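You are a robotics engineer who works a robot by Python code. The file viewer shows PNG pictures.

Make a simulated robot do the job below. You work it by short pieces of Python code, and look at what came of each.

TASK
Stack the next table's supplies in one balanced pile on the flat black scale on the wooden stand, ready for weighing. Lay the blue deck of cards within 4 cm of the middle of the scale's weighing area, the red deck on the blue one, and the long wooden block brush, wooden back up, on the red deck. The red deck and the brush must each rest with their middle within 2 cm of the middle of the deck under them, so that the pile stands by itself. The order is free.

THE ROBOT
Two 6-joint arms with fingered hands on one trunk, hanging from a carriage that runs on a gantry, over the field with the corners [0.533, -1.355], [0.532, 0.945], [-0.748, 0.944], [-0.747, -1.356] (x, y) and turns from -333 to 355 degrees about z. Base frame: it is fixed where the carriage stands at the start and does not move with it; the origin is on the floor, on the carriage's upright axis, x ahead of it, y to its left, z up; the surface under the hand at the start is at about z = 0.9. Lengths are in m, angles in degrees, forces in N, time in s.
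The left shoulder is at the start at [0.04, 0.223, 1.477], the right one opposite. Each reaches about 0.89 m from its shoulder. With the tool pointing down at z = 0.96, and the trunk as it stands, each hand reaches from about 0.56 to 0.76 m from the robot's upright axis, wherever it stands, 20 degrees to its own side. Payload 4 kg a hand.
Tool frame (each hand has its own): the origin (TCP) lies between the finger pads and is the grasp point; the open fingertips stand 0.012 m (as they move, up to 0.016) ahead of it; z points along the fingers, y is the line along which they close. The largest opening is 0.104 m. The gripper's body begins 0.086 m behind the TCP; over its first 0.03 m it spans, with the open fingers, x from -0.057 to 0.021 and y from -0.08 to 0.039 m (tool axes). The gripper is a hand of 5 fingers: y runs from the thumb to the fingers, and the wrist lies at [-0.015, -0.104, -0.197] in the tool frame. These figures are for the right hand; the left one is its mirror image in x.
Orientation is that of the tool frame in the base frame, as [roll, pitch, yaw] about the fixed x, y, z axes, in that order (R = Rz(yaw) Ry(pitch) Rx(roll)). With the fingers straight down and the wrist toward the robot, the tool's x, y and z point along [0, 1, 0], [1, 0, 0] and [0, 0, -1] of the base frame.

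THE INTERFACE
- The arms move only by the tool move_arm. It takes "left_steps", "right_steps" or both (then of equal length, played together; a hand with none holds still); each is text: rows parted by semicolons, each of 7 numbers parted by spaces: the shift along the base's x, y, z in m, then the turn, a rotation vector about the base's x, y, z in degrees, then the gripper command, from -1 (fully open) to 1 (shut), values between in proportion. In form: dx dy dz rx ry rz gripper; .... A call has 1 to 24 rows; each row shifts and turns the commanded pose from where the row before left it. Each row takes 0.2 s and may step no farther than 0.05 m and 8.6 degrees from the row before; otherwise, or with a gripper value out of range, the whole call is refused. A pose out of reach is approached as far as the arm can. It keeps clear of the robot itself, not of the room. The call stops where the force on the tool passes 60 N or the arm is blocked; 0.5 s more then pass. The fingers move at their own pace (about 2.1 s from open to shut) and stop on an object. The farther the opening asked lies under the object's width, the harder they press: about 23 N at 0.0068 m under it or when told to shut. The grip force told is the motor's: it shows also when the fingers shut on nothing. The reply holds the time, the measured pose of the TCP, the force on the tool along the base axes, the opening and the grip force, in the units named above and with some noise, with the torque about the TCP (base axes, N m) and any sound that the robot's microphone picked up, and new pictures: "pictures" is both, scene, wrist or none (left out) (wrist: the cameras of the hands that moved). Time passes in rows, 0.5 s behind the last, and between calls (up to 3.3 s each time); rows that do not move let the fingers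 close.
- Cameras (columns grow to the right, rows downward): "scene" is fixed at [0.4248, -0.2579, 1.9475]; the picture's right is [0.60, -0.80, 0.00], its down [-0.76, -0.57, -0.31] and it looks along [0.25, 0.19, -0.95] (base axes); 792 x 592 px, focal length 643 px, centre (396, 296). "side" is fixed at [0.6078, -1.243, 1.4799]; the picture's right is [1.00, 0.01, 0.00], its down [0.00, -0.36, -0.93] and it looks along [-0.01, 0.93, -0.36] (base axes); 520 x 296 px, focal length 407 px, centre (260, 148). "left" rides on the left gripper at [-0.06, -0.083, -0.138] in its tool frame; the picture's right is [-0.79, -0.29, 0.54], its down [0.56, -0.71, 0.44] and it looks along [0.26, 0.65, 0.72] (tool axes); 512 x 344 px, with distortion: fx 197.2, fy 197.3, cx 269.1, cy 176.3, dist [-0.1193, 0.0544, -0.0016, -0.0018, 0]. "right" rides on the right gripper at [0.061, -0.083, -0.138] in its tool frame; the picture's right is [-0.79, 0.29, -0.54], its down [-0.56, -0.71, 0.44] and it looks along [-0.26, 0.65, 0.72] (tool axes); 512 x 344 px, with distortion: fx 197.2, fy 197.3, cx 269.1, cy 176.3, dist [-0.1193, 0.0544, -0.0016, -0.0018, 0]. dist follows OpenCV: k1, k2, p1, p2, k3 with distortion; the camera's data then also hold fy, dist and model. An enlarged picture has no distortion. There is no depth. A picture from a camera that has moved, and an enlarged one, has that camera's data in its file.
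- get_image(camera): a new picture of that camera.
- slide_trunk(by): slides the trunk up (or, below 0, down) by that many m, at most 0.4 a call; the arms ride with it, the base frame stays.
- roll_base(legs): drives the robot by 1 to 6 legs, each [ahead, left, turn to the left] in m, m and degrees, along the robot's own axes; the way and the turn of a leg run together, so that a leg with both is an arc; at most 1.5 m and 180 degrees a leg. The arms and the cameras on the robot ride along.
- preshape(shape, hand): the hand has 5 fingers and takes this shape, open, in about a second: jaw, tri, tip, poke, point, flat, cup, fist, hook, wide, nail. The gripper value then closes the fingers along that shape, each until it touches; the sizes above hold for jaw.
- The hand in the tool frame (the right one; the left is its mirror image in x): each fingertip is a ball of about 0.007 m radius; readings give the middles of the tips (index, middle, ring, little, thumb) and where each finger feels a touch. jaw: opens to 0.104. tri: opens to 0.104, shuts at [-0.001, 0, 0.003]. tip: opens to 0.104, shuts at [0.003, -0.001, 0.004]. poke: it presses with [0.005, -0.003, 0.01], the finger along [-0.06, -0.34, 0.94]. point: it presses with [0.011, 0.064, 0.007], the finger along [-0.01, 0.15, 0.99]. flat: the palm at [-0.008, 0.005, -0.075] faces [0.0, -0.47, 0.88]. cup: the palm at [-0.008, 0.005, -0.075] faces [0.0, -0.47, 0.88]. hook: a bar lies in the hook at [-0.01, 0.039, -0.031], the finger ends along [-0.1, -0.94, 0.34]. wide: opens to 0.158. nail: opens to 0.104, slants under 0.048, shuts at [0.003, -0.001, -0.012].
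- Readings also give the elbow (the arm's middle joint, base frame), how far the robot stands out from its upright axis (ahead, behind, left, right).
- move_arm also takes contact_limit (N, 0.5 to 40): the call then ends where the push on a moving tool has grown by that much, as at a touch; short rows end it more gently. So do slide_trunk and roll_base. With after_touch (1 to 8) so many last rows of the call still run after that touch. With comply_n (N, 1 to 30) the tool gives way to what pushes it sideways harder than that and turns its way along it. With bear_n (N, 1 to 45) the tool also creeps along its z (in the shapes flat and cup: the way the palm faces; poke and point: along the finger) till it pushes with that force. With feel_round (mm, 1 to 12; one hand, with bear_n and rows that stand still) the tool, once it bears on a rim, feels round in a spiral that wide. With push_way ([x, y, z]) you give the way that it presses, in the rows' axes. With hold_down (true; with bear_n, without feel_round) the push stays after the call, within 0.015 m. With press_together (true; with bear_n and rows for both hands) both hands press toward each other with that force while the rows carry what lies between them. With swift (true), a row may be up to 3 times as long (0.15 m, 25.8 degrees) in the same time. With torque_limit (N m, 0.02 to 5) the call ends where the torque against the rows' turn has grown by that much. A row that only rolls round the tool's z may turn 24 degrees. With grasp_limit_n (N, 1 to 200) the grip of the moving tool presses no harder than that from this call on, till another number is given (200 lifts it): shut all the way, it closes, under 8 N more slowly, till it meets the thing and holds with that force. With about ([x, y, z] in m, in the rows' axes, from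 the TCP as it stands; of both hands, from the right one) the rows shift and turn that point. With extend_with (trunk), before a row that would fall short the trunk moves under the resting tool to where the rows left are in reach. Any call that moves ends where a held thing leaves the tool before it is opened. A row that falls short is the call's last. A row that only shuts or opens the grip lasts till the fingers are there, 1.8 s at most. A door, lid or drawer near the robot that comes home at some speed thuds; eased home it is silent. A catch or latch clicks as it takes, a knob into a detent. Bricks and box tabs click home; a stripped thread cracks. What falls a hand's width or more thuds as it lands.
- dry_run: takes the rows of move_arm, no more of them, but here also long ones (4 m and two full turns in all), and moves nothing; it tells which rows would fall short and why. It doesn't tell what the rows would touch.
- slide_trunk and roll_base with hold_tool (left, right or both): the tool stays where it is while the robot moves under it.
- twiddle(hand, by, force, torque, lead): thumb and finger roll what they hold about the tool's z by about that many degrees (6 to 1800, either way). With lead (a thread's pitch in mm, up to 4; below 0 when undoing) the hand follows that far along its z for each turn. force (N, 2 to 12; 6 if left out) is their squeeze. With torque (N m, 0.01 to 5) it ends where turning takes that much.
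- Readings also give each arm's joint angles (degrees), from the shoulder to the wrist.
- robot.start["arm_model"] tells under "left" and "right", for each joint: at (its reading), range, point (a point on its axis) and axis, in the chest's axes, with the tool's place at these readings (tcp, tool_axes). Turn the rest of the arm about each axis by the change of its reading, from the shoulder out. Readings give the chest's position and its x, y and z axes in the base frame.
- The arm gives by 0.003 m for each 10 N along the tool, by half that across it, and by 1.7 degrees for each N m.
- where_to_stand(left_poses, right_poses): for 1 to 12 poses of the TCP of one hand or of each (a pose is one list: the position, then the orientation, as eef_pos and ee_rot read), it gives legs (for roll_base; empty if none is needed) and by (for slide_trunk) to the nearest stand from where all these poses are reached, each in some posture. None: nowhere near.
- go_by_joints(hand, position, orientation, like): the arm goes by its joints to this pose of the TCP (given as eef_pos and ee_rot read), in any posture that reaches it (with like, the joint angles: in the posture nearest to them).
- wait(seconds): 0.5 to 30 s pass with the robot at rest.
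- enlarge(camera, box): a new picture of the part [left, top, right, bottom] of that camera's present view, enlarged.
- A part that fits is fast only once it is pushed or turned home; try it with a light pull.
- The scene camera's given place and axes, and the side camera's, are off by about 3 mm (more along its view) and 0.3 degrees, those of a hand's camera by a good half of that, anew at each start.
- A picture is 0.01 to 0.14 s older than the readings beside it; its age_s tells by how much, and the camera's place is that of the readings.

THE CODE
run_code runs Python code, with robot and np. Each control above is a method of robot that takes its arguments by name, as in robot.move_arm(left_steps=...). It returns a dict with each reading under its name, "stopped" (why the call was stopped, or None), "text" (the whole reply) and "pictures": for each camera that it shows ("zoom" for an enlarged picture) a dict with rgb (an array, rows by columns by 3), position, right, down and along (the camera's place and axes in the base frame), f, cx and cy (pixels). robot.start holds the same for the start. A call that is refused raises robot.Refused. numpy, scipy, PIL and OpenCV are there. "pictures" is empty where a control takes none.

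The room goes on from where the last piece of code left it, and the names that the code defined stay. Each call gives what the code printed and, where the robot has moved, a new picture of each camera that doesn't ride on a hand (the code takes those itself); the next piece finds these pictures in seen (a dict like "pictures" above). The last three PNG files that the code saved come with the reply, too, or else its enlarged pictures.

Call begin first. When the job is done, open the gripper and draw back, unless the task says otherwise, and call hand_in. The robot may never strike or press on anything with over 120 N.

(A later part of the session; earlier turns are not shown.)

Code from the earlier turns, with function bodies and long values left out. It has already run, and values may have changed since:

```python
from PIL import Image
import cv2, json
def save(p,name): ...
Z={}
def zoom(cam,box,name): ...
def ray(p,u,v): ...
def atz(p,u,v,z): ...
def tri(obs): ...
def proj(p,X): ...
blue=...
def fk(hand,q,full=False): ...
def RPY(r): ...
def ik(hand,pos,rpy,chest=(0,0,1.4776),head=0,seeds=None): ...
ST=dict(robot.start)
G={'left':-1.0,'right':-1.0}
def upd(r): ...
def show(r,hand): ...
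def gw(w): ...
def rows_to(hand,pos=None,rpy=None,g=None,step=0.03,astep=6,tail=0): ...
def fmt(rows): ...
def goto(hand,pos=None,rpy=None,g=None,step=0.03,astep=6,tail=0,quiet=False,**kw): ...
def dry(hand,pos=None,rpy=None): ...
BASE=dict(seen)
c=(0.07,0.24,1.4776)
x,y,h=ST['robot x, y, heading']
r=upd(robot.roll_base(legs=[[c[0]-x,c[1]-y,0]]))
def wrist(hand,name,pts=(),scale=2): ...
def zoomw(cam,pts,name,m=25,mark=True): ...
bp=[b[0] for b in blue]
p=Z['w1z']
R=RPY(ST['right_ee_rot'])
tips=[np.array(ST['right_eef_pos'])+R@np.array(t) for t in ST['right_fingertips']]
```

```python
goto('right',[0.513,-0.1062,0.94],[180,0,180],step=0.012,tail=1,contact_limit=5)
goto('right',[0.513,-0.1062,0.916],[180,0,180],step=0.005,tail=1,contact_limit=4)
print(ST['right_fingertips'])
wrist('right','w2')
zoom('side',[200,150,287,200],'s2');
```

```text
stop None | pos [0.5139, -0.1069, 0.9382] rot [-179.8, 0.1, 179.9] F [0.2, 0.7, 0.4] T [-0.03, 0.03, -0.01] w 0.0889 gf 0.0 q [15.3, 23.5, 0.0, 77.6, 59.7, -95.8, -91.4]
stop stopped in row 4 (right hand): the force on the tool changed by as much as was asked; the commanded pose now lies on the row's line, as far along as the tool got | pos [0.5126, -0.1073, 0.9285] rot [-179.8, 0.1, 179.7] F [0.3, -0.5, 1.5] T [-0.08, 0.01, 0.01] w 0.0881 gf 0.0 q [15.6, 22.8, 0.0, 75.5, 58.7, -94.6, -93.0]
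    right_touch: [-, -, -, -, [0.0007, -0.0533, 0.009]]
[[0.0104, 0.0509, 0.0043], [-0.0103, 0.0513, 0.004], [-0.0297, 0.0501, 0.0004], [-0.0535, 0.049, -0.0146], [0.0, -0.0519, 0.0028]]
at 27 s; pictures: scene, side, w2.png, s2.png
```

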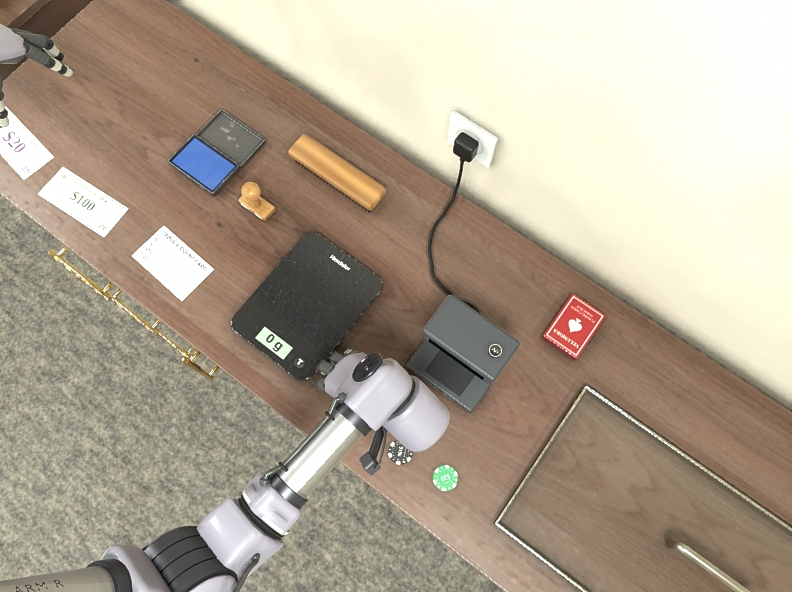

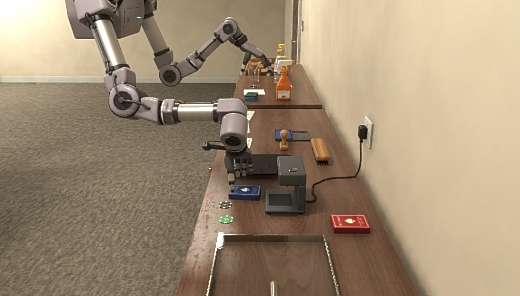

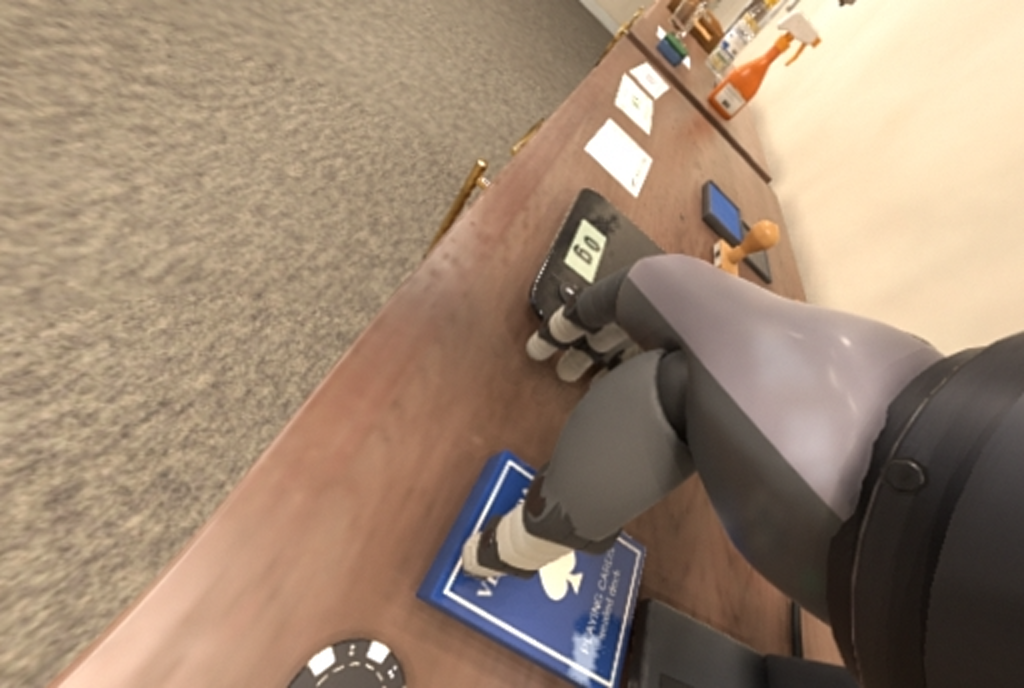

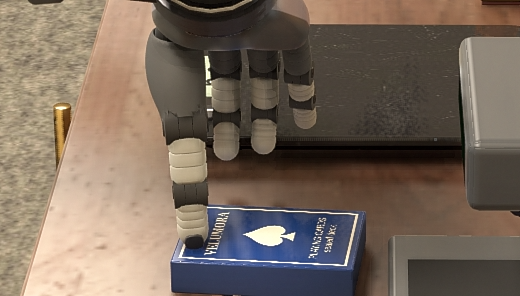

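```python
p0=np.array(ST['right_eef_pos'])
goto('right',p0+[0,0,0.06],None,step=0.015)
goto('right',[0.47,-0.02,1.06],[180,0,165],step=0.025,tail=1)
zoom('scene',[320,340,480,460],'b_s'); zoom('side',[205,165,292,215],'b_d'); wrist('right','w3');
```

```text
stop None | pos [0.5132, -0.1064, 0.9869] rot [180.0, 0.1, -179.9] F [0.7, -0.1, 0.3] T [-0.01, -0.02, 0.04] w 0.0884 gf 0.2 q [14.3, 26.7, 0.0, 87.1, 64.0, -100.1, -84.0]
stop None | pos [0.4702, -0.0206, 1.0604] rot [180.0, 0.4, 165.0] F [-0.2, 1.0, 1.0] T [-0.01, -0.04, -0.01] w 0.0884 gf 0.0 q [1.7, 24.7, 0.0, 119.4, 60.2, -96.8, -51.5]
at 29 s; pictures: scene, side, b_s.png, b_d.png, w3.png
```

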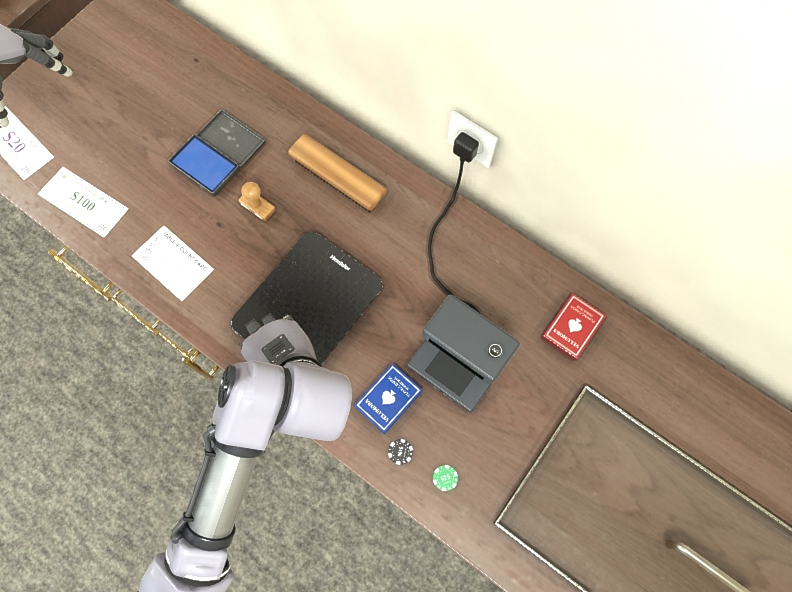

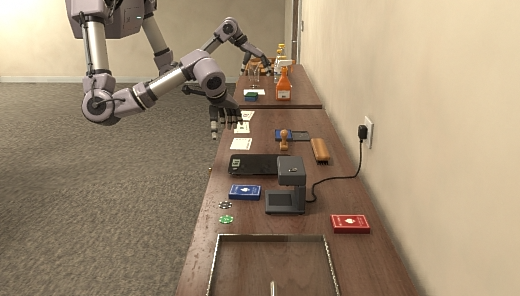

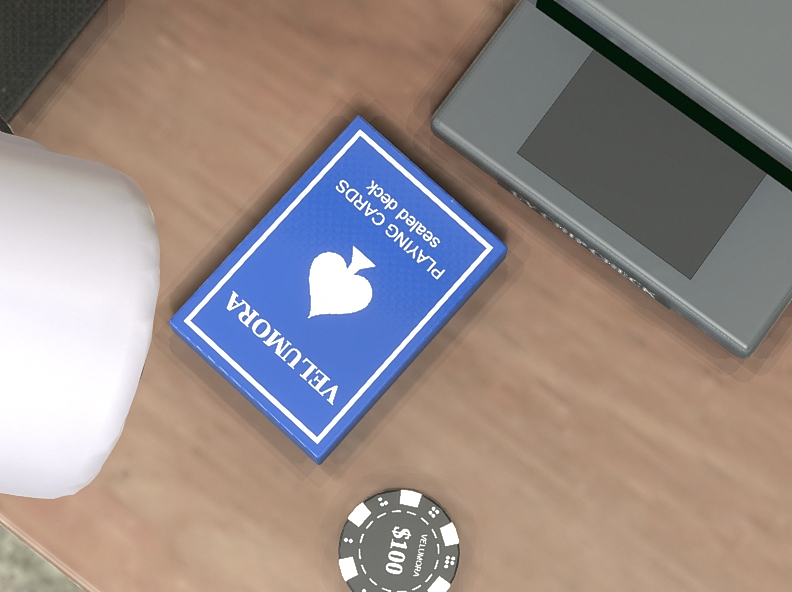

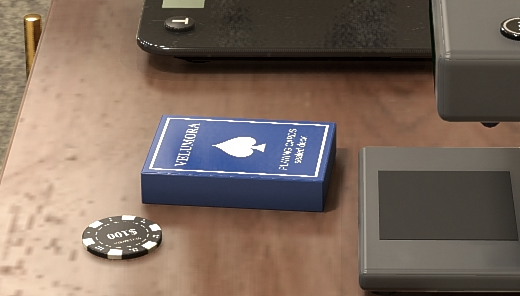

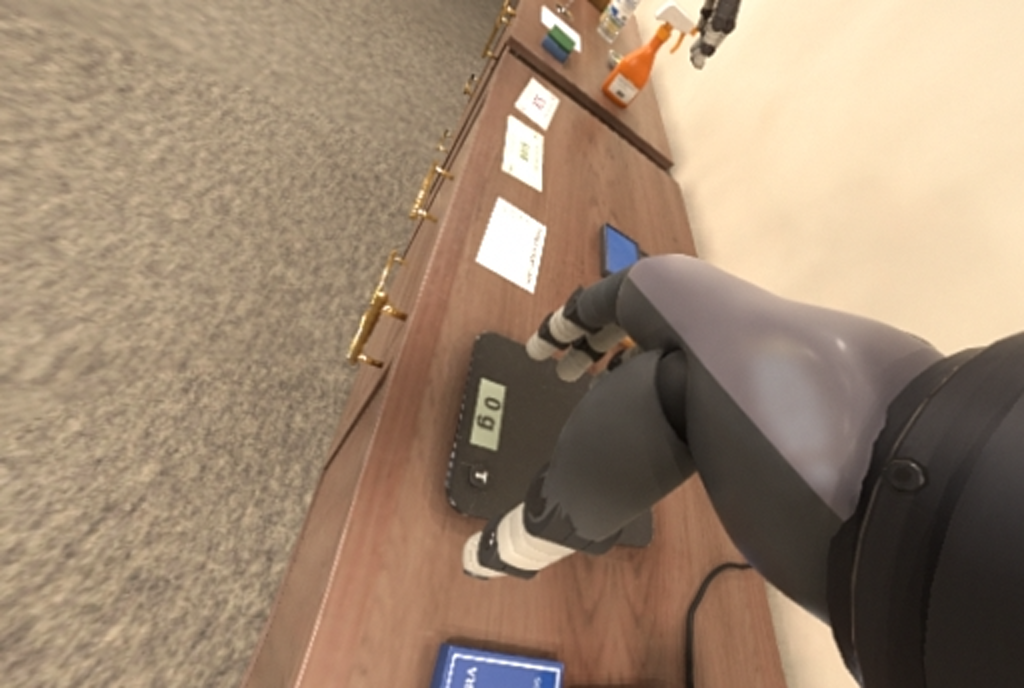

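```python
blue2=[tri([(Z['b_s'],*a),(Z['b_d'],*b)]) for a,b in [((359,115),(336,122)),((508,247),(324,181)),((318,461),(141,173)),((169,323),(162,116))]]
b2=np.array([b[0] for b in blue2]); print(b2,b2.mean(0))
ax=(b2[0]+b2[1]-b2[2]-b2[3])/2; print('yaw',np.degrees(np.arctan2(ax[1],ax[0])))
print('chip',tri([(Z['b_s'],399,550),(Z['b_d'],122,234)]), atz(Z['b_s'],410,489,0.904))
print('lamp base',tri([(Z['b_s'],432,124),(Z['b_d'],361,148)]),tri([(Z['b_s'],746,350),(Z['b_d'],360,274)]))
print('lamp head front',tri([(Z['b_s'],535,0),(Z['b_d'],436,0)]))
```

```text
[[ 0.5991 -0.1187  0.9196]
 [ 0.5936 -0.1837  0.9194]
 [ 0.5021 -0.1758  0.9189]
 [ 0.5078 -0.1107  0.9183]] [ 0.5507 -0.1472  0.9191]
yaw -5.0004482921116535
chip (array([ 0.496 , -0.2124,  0.905 ]), [0.0018046173409157252, 0.0018046173409157116]) [ 0.5154 -0.2035  0.904 ]
lamp base (array([ 0.612 , -0.1392,  0.9151]), [0.001734883652117708, 0.0017348836521174078]) (array([ 0.6125, -0.2648,  0.9143]), [0.002690320120245307, 0.0026903201202453605])
lamp head front (array([ 0.6473, -0.1513,  1.003 ]), [0.0003728120633046095, 0.0003728120633047005])
at 29 s; pictures: none, as the robot has not moved
```

```python
off=np.array([0.0013,-0.0027,0])
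goto('right',[0.53,-0.13,1.06],[180,0,175],step=0.025)
goto('right',[0.551,-0.150,0.99],[180,0,175],step=0.015,contact_limit=6)
goto('right',[0.551,-0.150,0.95],[180,0,175],step=0.01,tail=1,contact_limit=5)
wrist('right','w4',b2+off); zoom('side',[195,130,320,215],'s4');
```

```text
stop None | pos [0.5325, -0.1298, 1.0597] rot [179.8, -0.4, 175.1] F [0.7, 0.0, -0.3] T [0.04, 0.01, 0.01] w 0.0884 gf 0.1 q [17.6, 33.8, 0.0, 92.1, 72.2, -101.9, -72.8]
stop None | pos [0.5469, -0.1498, 0.9904] rot [180.0, -0.2, 175.0] F [0.1, -1.1, -0.2] T [0.0, 0.0, -0.03] w 0.0884 gf 0.2 q [22.1, 28.6, 0.0, 74.2, 64.0, -98.0, -86.9]
stop None | pos [0.552, -0.1496, 0.9499] rot [-179.6, 0.1, 175.0] F [0.3, 0.0, 0.6] T [0.01, 0.02, 0.02] w 0.0884 gf 0.0 q [24.4, 25.7, 0.0, 64.4, 59.7, -94.1, -93.9]
at 36 s; pictures: scene, side, w4.png, s4.png
```

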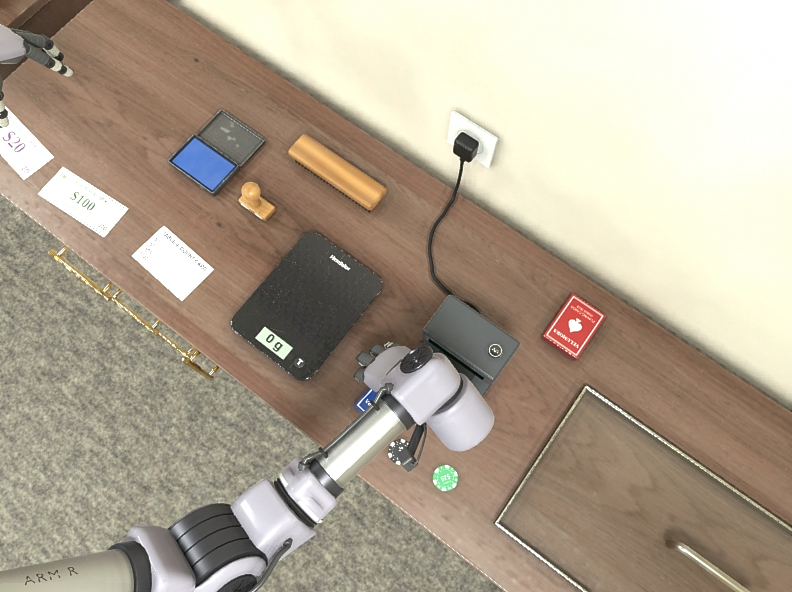

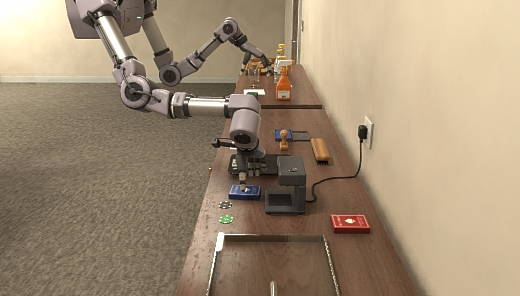

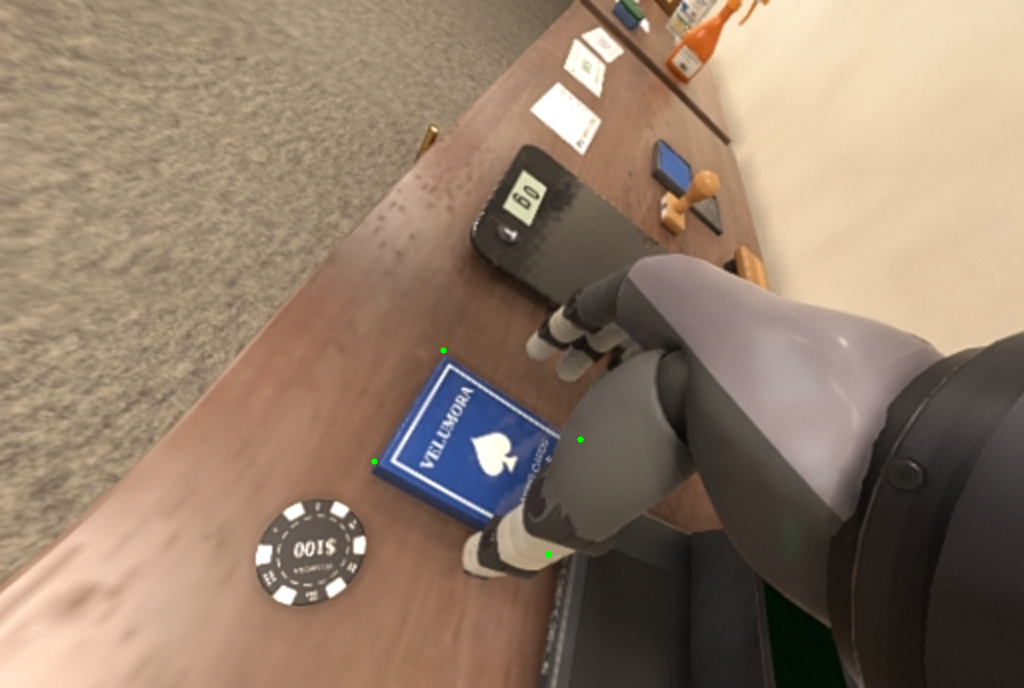

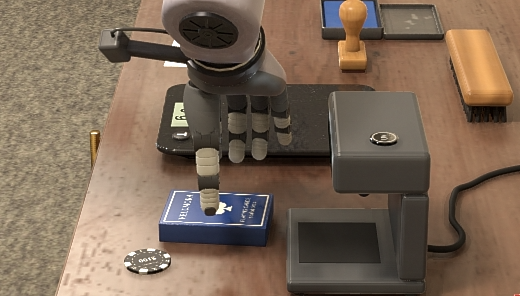

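```python
goto('right',[0.551,-0.1505,0.9145],[180,0,175],step=0.005,tail=1,contact_limit=4)
wrist('right','w5',b2+off); zoom('side',[205,160,292,210],'s5');
```

```text
stop None | pos [0.5517, -0.1509, 0.9156] rot [179.8, -0.1, 175.1] F [0.1, -0.7, 0.7] T [0.0, -0.01, -0.02] w 0.0884 gf 0.1 q [27.4, 23.8, 0.0, 53.7, 57.9, -90.1, -100.8]
at 38 s; pictures: scene, side, w5.png, s5.png
```

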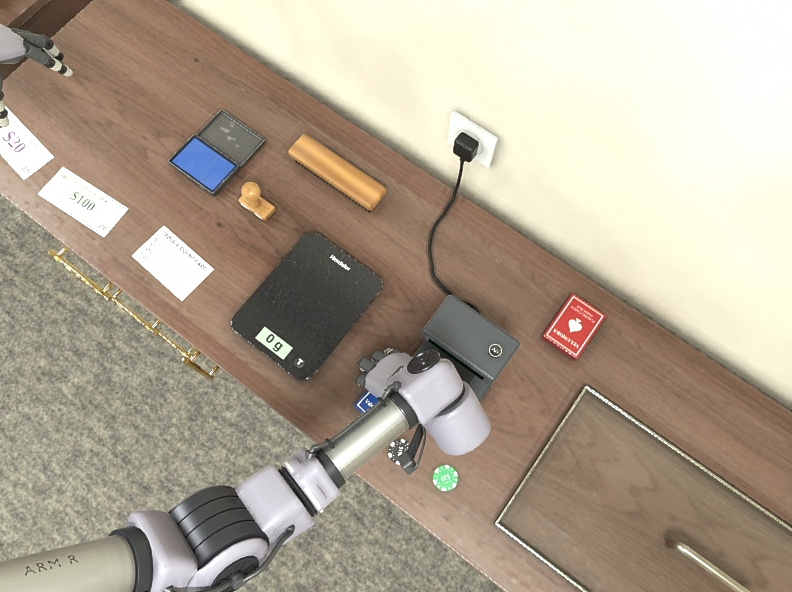

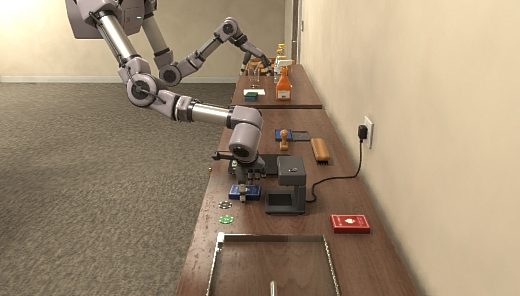

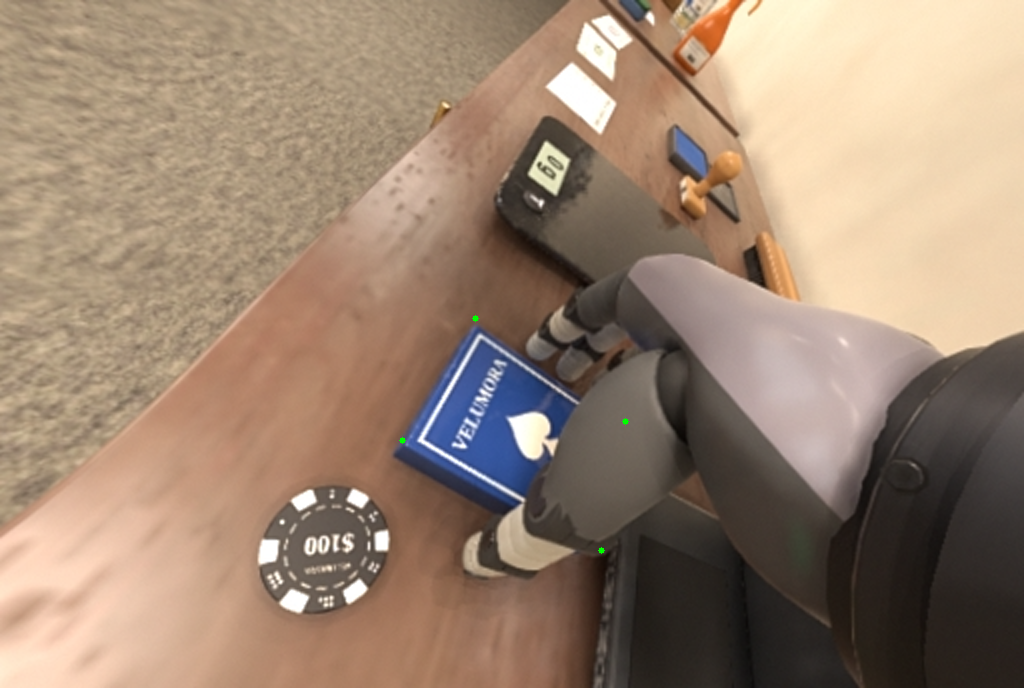

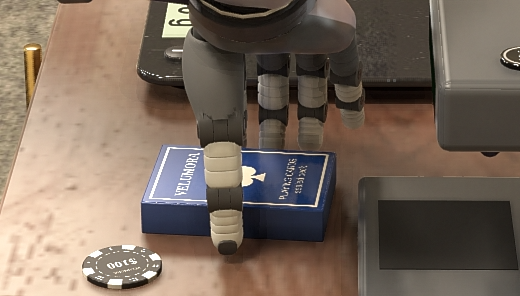

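```python
def grip(hand,g,n=3,**kw):
    G[hand]=g
    r=upd(robot.move_arm(**{hand+'_steps':fmt([[0]*6+[g]]*n)},**kw)); show(r,hand); print(r[hand+'_fingertips']); return r
goto('right',[0.5517,-0.1509,0.9142],None,step=0.002,contact_limit=4)
r=grip('right',gw(0.045),n=5,grasp_limit_n=12)
r=grip('right',gw(0.045),n=2)
wrist('right','w6',b2+off)
GB=np.array(ST['right_eef_pos']); GBr=list(ST['right_ee_rot'])
```

```text
stop None | pos [0.551, -0.1508, 0.9143] rot [179.8, 0.0, 175.1] F [0.1, 0.1, 0.1] T [-0.04, -0.02, -0.01] w 0.0884 gf 0.1 q [27.5, 23.8, 0.0, 53.3, 57.8, -90.0, -101.1]
stop None | pos [0.551, -0.1507, 0.9142] rot [179.8, 0.0, 175.1] F [0.4, 0.0, -0.1] T [-0.02, -0.04, 0.0] w 0.0601 gf 11.7 q [27.4, 23.8, 0.0, 53.4, 57.8, -90.0, -101.0]
    right_touch: [[0.0093, 0.0331, 0.0037], [-0.0102, 0.0325, 0.0044], [-0.0286, 0.0321, -0.0001], -, [-0.0001, -0.0334, 0.0035]]
[[0.0088, 0.0381, 0.0034], [-0.0102, 0.0382, 0.0039], [-0.0289, 0.0386, -0.0002], [-0.0499, 0.0332, -0.0125], [0.0, -0.0382, 0.0036]]
stop None | pos [0.551, -0.1507, 0.9142] rot [179.8, 0.0, 175.1] F [-1.1, -0.3, -0.5] T [-0.03, -0.04, 0.02] w 0.0601 gf 12.2 q [27.4, 23.8, 0.0, 53.4, 57.8, -90.0, -101.0]
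    right_touch: [[0.0091, 0.0328, 0.0039], [-0.0102, 0.0333, 0.0042], [-0.0285, 0.0333, 0.0], -, [-0.0006, -0.0325, 0.0027]]
[[0.0088, 0.0381, 0.0034], [-0.0102, 0.0382, 0.0039], [-0.0289, 0.0386, -0.0002], [-0.0499, 0.0332, -0.0125], [0.0, -0.0382, 0.0036]]
at 41 s; pictures: scene, side, w6.png
```

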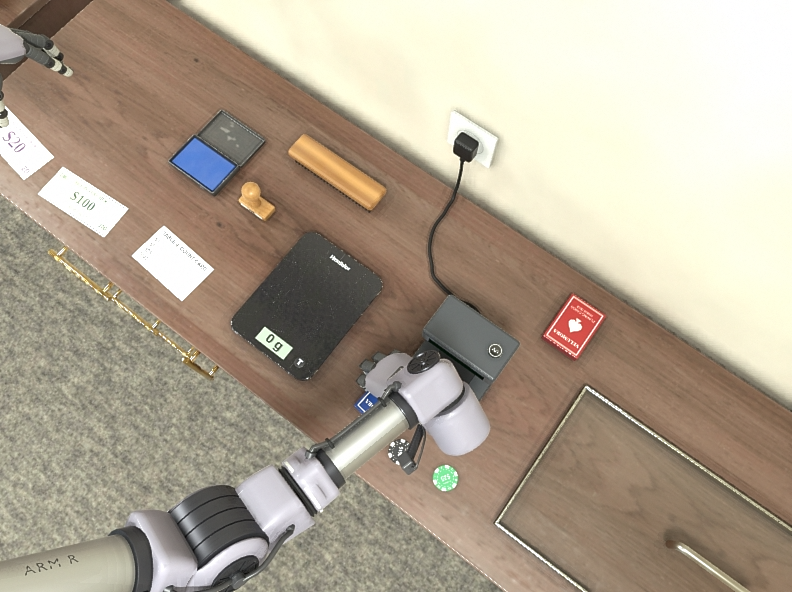

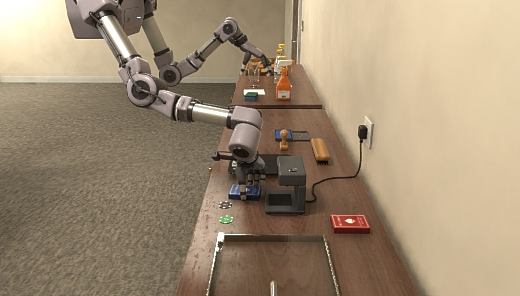

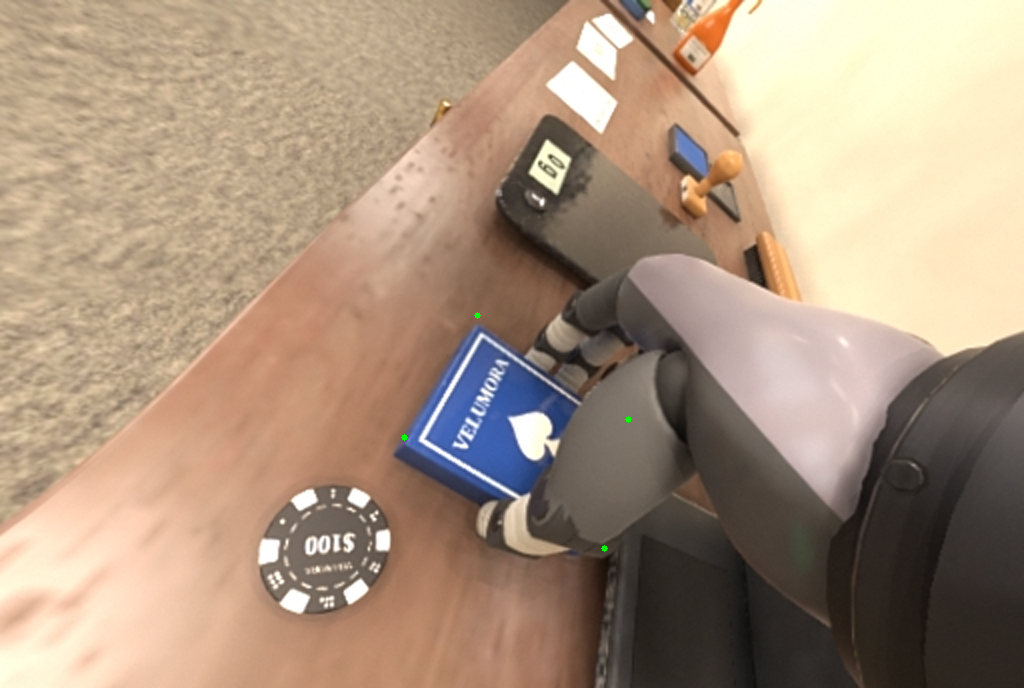

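```python
goto('right',[0.548,-0.1507,0.945],None,step=0.008)
goto('right',[0.535,-0.12,1.0],None,step=0.015,tail=1)
wrist('right','w7'); zoom('side',[195,120,320,205],'s7')
dry('right',[0.56,0.02,1.01],[180,0,150])
```

```text
stop None | pos [0.5486, -0.1499, 0.9446] rot [179.8, -0.1, 175.1] F [0.7, -0.1, -0.7] T [0.02, -0.02, 0.01] w 0.0601 gf 12.2 q [23.9, 25.9, 0.0, 64.0, 60.5, -93.7, -94.6]
    right_touch: [[0.0088, 0.032, 0.0042], [-0.01, 0.0324, 0.0034], [-0.0287, 0.0325, -0.0002], -, [-0.0002, -0.0325, 0.0031]]
stop None | pos [0.5339, -0.1206, 1.0001] rot [179.9, 0.0, 175.1] F [0.4, 0.8, -0.2] T [-0.01, 0.0, 0.01] w 0.0601 gf 11.9 q [17.1, 28.1, 0.0, 84.5, 64.9, -98.1, -80.6]
    right_touch: [[0.0084, 0.0328, 0.0042], [-0.01, 0.0334, 0.0032], [-0.0291, 0.0326, 0.0001], -, [0.0002, -0.0333, 0.0028]]
every row is in reach
right fingertips at the last pose, as now bent (base frame): [[0.573, 0.058, 1.006], [0.589, 0.048, 1.006], [0.605, 0.039, 1.01], [0.621, 0.024, 1.022], [0.542, -0.012, 1.007]]
at 44 s; pictures: scene, side, w7.png, s7.png
```

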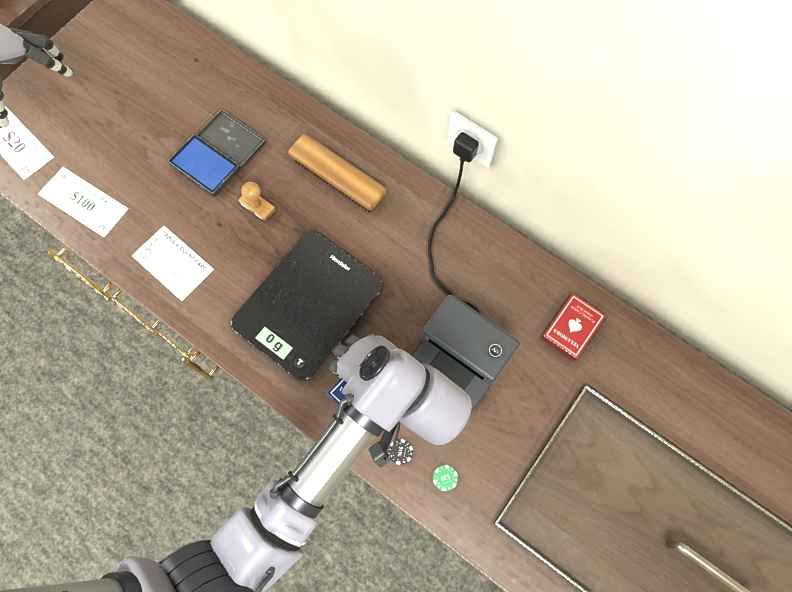

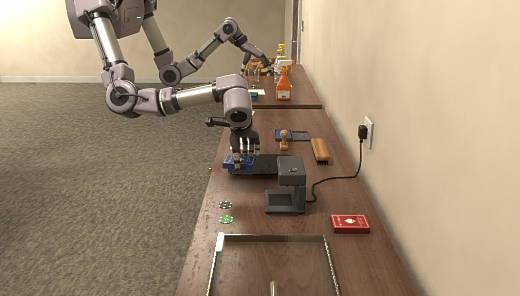

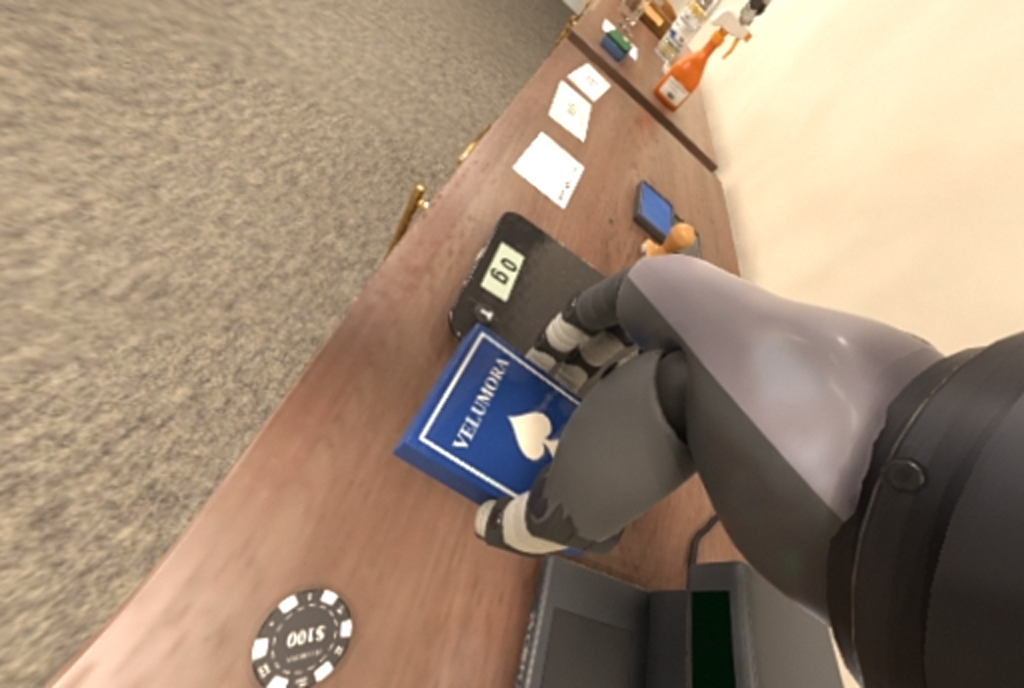

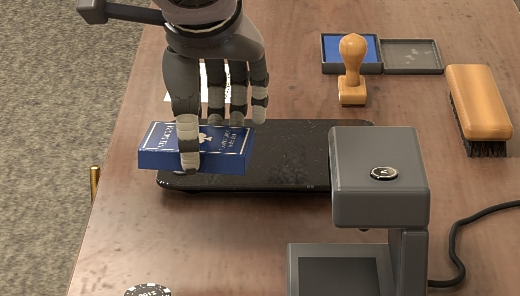

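```python
sc_only=np.mean([atz(Z['b_s'],*a,0.919) for a in [(359,115),(508,247),(318,461),(169,323)]],0); print('scene-only blue',sc_only,'grasp',GB)
soff=np.array([0.552,-0.1507,0.919])-sc_only; print(soff)
goto('right',[0.55,0.02,1.01],[180,0,150],step=0.02,astep=5)
dry('right',[0.612,0.056,0.99],[180,0,90])
goto('right',[0.612,0.056,0.99],[180,0,90],step=0.02,astep=5,tail=1)
wrist('right','w8'); zoom('side',[195,110,320,195],'s8');
```

```text
scene-only blue [ 0.5523 -0.147   0.919 ] grasp [ 0.551  -0.1507  0.9142]
[-0.0003 -0.0037  0.    ]
stop None | pos [0.5517, 0.0226, 1.0088] rot [179.8, 0.2, 149.9] F [-0.4, -0.3, -0.4] T [0.02, 0.0, -0.02] w 0.0603 gf 11.9 q [10.3, 7.0, 0.0, 102.1, 38.3, -90.4, -51.8]
    right_touch: [[0.0092, 0.0329, 0.0039], [-0.0093, 0.0325, 0.004], [-0.0287, 0.0331, -0.0003], -, [-0.0009, -0.0322, 0.0025]]
right hand would fall short: row 8 (row 8: the arm would meet the robot's body; short by 0.009 m and 7.0 degrees; the last pose is in reach with the trunk moved by 0.1 m; with extend_with the robot looks for a place from which the rows are in reach)
right fingertips at the last pose, as now bent (base frame): [[0.649, 0.063, 0.986], [0.649, 0.044, 0.986], [0.649, 0.025, 0.99], [0.644, 0.004, 1.002], [0.573, 0.054, 0.988]]
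stop None | pos [0.6023, 0.0489, 0.9922] rot [179.8, 0.0, 97.8] F [-0.2, 0.2, -1.4] T [-0.01, 0.0, -0.02] w 0.0609 gf 12.2 q [9.4, -11.3, 0.0, 94.9, -5.8, -67.3, -9.2]
    right_touch: [[0.0088, 0.0324, 0.0034], [-0.0102, 0.0332, 0.004], [-0.0282, 0.0328, 0.0005], -, [-0.0001, -0.0332, 0.003]]
    right hand out of reach, approached as far as the arm can: row 11 (row 11: the arm would meet the robot's body; short by 0.003 m and 3.0 degrees)
at 49 s; pictures: scene, side, w8.png, s8.png
```

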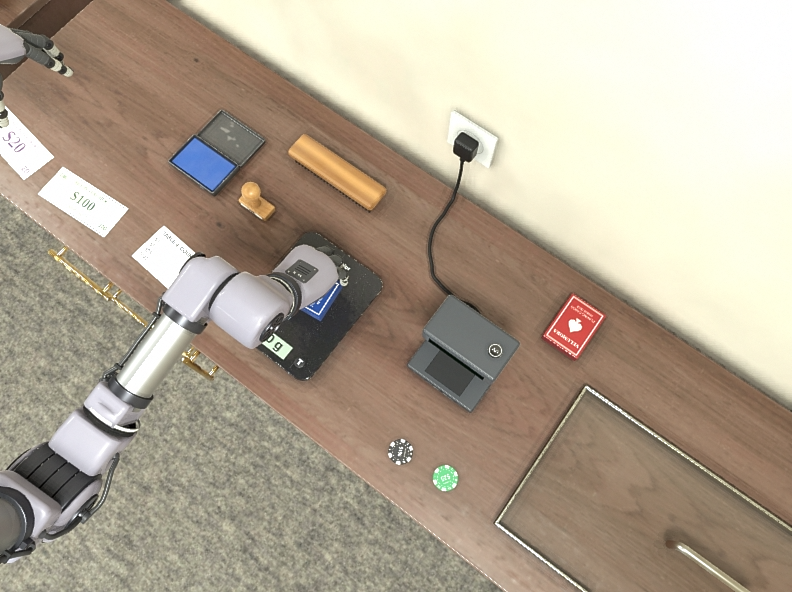

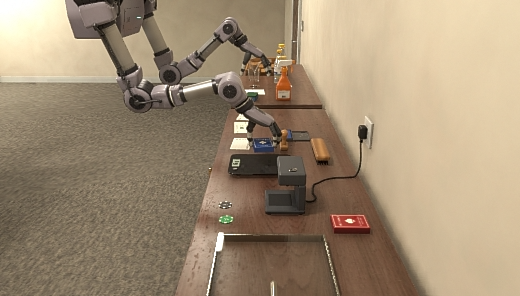

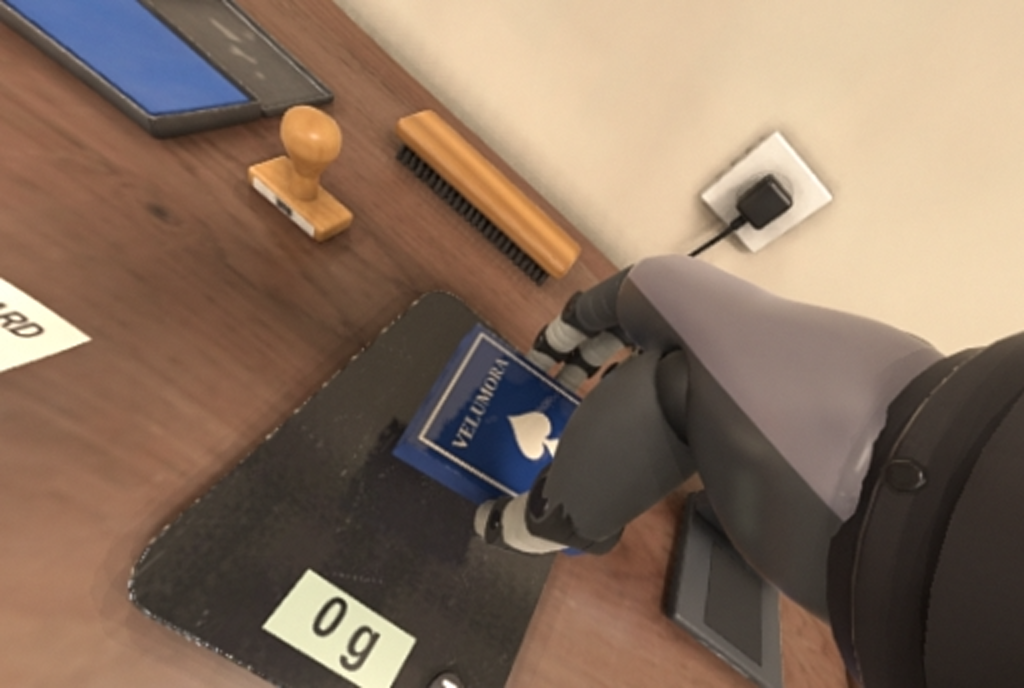

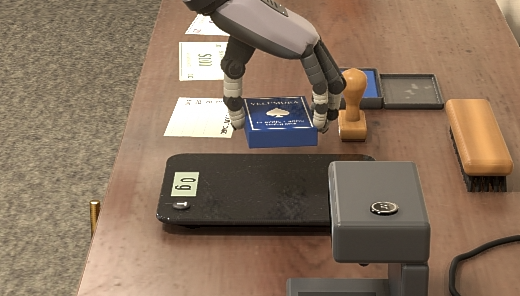

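```python
r=upd(robot.roll_base(legs=[[0,0.07,0]],hold_tool='right')); print(r['robot x, y, heading']); show(r,'right')
dry('right',[0.612,0.055,0.96],[180,0,90])
goto('right',[0.612,0.055,0.96],[180,0,90],step=0.012,astep=4,tail=1)
wrist('right','w9'); zoom('side',[215,125,315,182],'s9'); zoom('scene',[215,215,415,400],'c9');
```

```text
[0.0702, 0.3056, -0.1]
stop None | pos [0.6027, 0.0493, 0.9923] rot [179.7, 0.0, 97.9] F [0.0, 0.8, -0.7] T [-0.01, -0.02, -0.01] w 0.0597 gf 12.3 q [9.3, 0.3, 0.0, 96.2, 5.3, -68.5, -8.1]
    right_touch: [[0.0086, 0.0325, 0.004], [-0.0097, 0.0333, 0.0042], [-0.0278, 0.033, 0.0], -, [0.0001, -0.033, 0.0026]]
every row is in reach
right fingertips at the last pose, as now bent (base frame): [[0.651, 0.064, 0.957], [0.651, 0.045, 0.957], [0.651, 0.026, 0.961], [0.646, 0.005, 0.973], [0.575, 0.055, 0.958]]
stop None | pos [0.6129, 0.057, 0.9601] rot [180.0, -0.1, 90.4] F [-0.1, 0.1, -0.7] T [-0.04, -0.01, 0.05] w 0.0602 gf 12.1 q [10.2, -2.7, 0.0, 88.1, -2.5, -61.2, -0.1]
    right_touch: [[0.0091, 0.0331, 0.0049], [-0.0099, 0.033, 0.0042], [-0.0286, 0.0322, -0.0002], -, [0.0, -0.0324, 0.0026]]
at 52 s; pictures: scene, side, w9.png, s9.png, c9.png
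```

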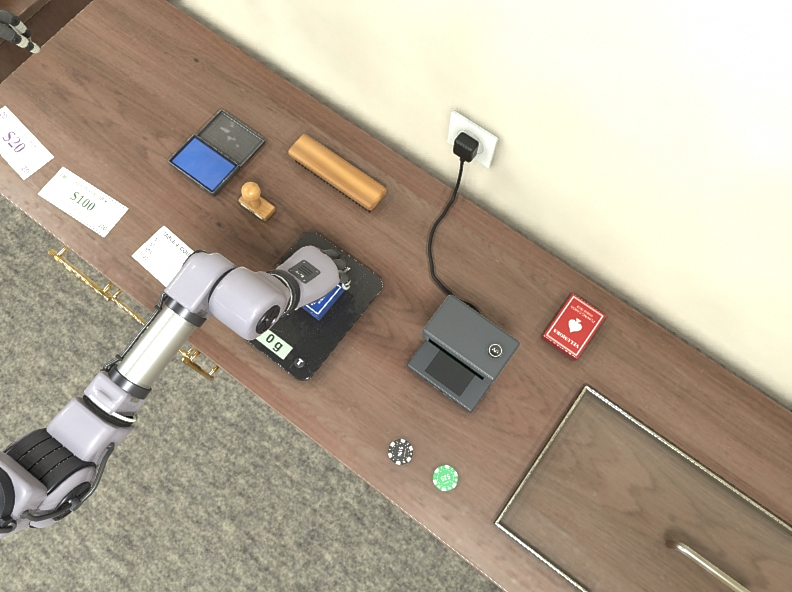

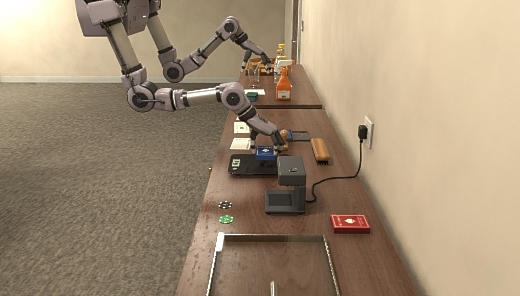

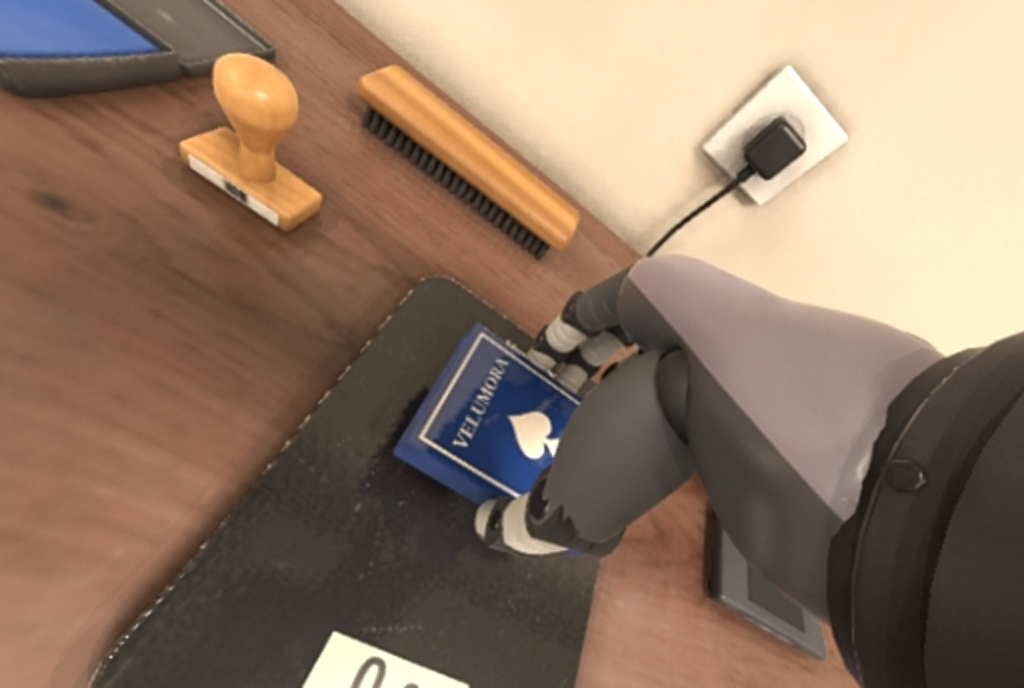

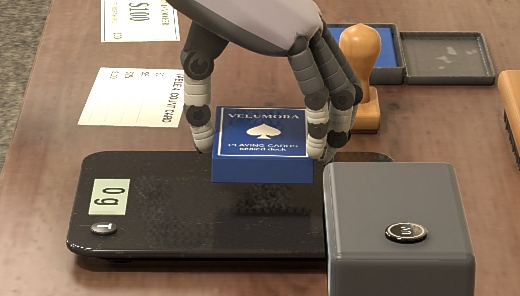

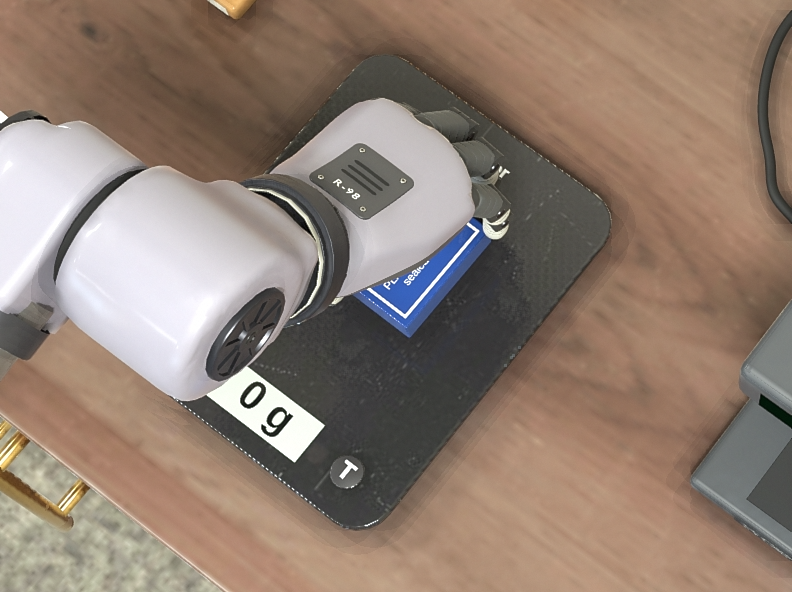

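```python
goto('right',[0.613,0.056,0.941],[180,0,90],step=0.005,contact_limit=3)
goto('right',[0.613,0.056,0.927],[180,0,90],step=0.0015,contact_limit=2.5)
r=upd(robot.wait(seconds=0.6)); show(r,'right')
zoom('side',[215,125,315,182],'s10'); zoom('scene',[215,215,415,400],'c10');
```

```text
stop None | pos [0.6129, 0.0549, 0.9421] rot [179.9, -0.1, 89.9] F [0.2, 0.1, -1.1] T [-0.02, -0.03, 0.01] w 0.0607 gf 12.0 q [10.0, -2.5, 0.0, 84.7, -2.7, -57.6, 0.6]
    right_touch: [[0.0085, 0.0328, 0.0044], [-0.0105, 0.0333, 0.004], [-0.0285, 0.0325, -0.0003], -, [0.0003, -0.033, 0.0034]]
stop stopped in row 9 (right hand): the force on the tool changed by as much as was asked; the commanded pose now lies on the row's line, as far along as the tool got | pos [0.6134, 0.056, 0.9319] rot [-179.8, 0.1, 89.9] F [0.3, 0.3, -0.9] T [-0.04, -0.02, 0.01] w 0.0601 gf 11.5 q [10.2, -2.7, 0.0, 82.6, -3.2, -56.0, 0.7]
    right_touch: [[0.009, 0.0332, 0.0039], [-0.0102, 0.0334, 0.0039], [-0.0284, 0.032, 0.0001], -, [-0.0006, -0.0329, 0.003]]
stop None | pos [0.6134, 0.056, 0.932] rot [-179.8, 0.1, 89.9] F [0.3, 0.5, 0.6] T [0.02, -0.03, 0.02] w 0.0605 gf 12.3 q [10.2, -2.7, 0.0, 82.7, -3.2, -56.0, 0.7]
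    right_touch: [[0.0094, 0.0328, 0.0043], [-0.0099, 0.0328, 0.0035], [-0.0286, 0.033, 0.0002], -, [0.0003, -0.0333, 0.0025]]
at 56 s; pictures: scene, side, s10.png, c10.png
```

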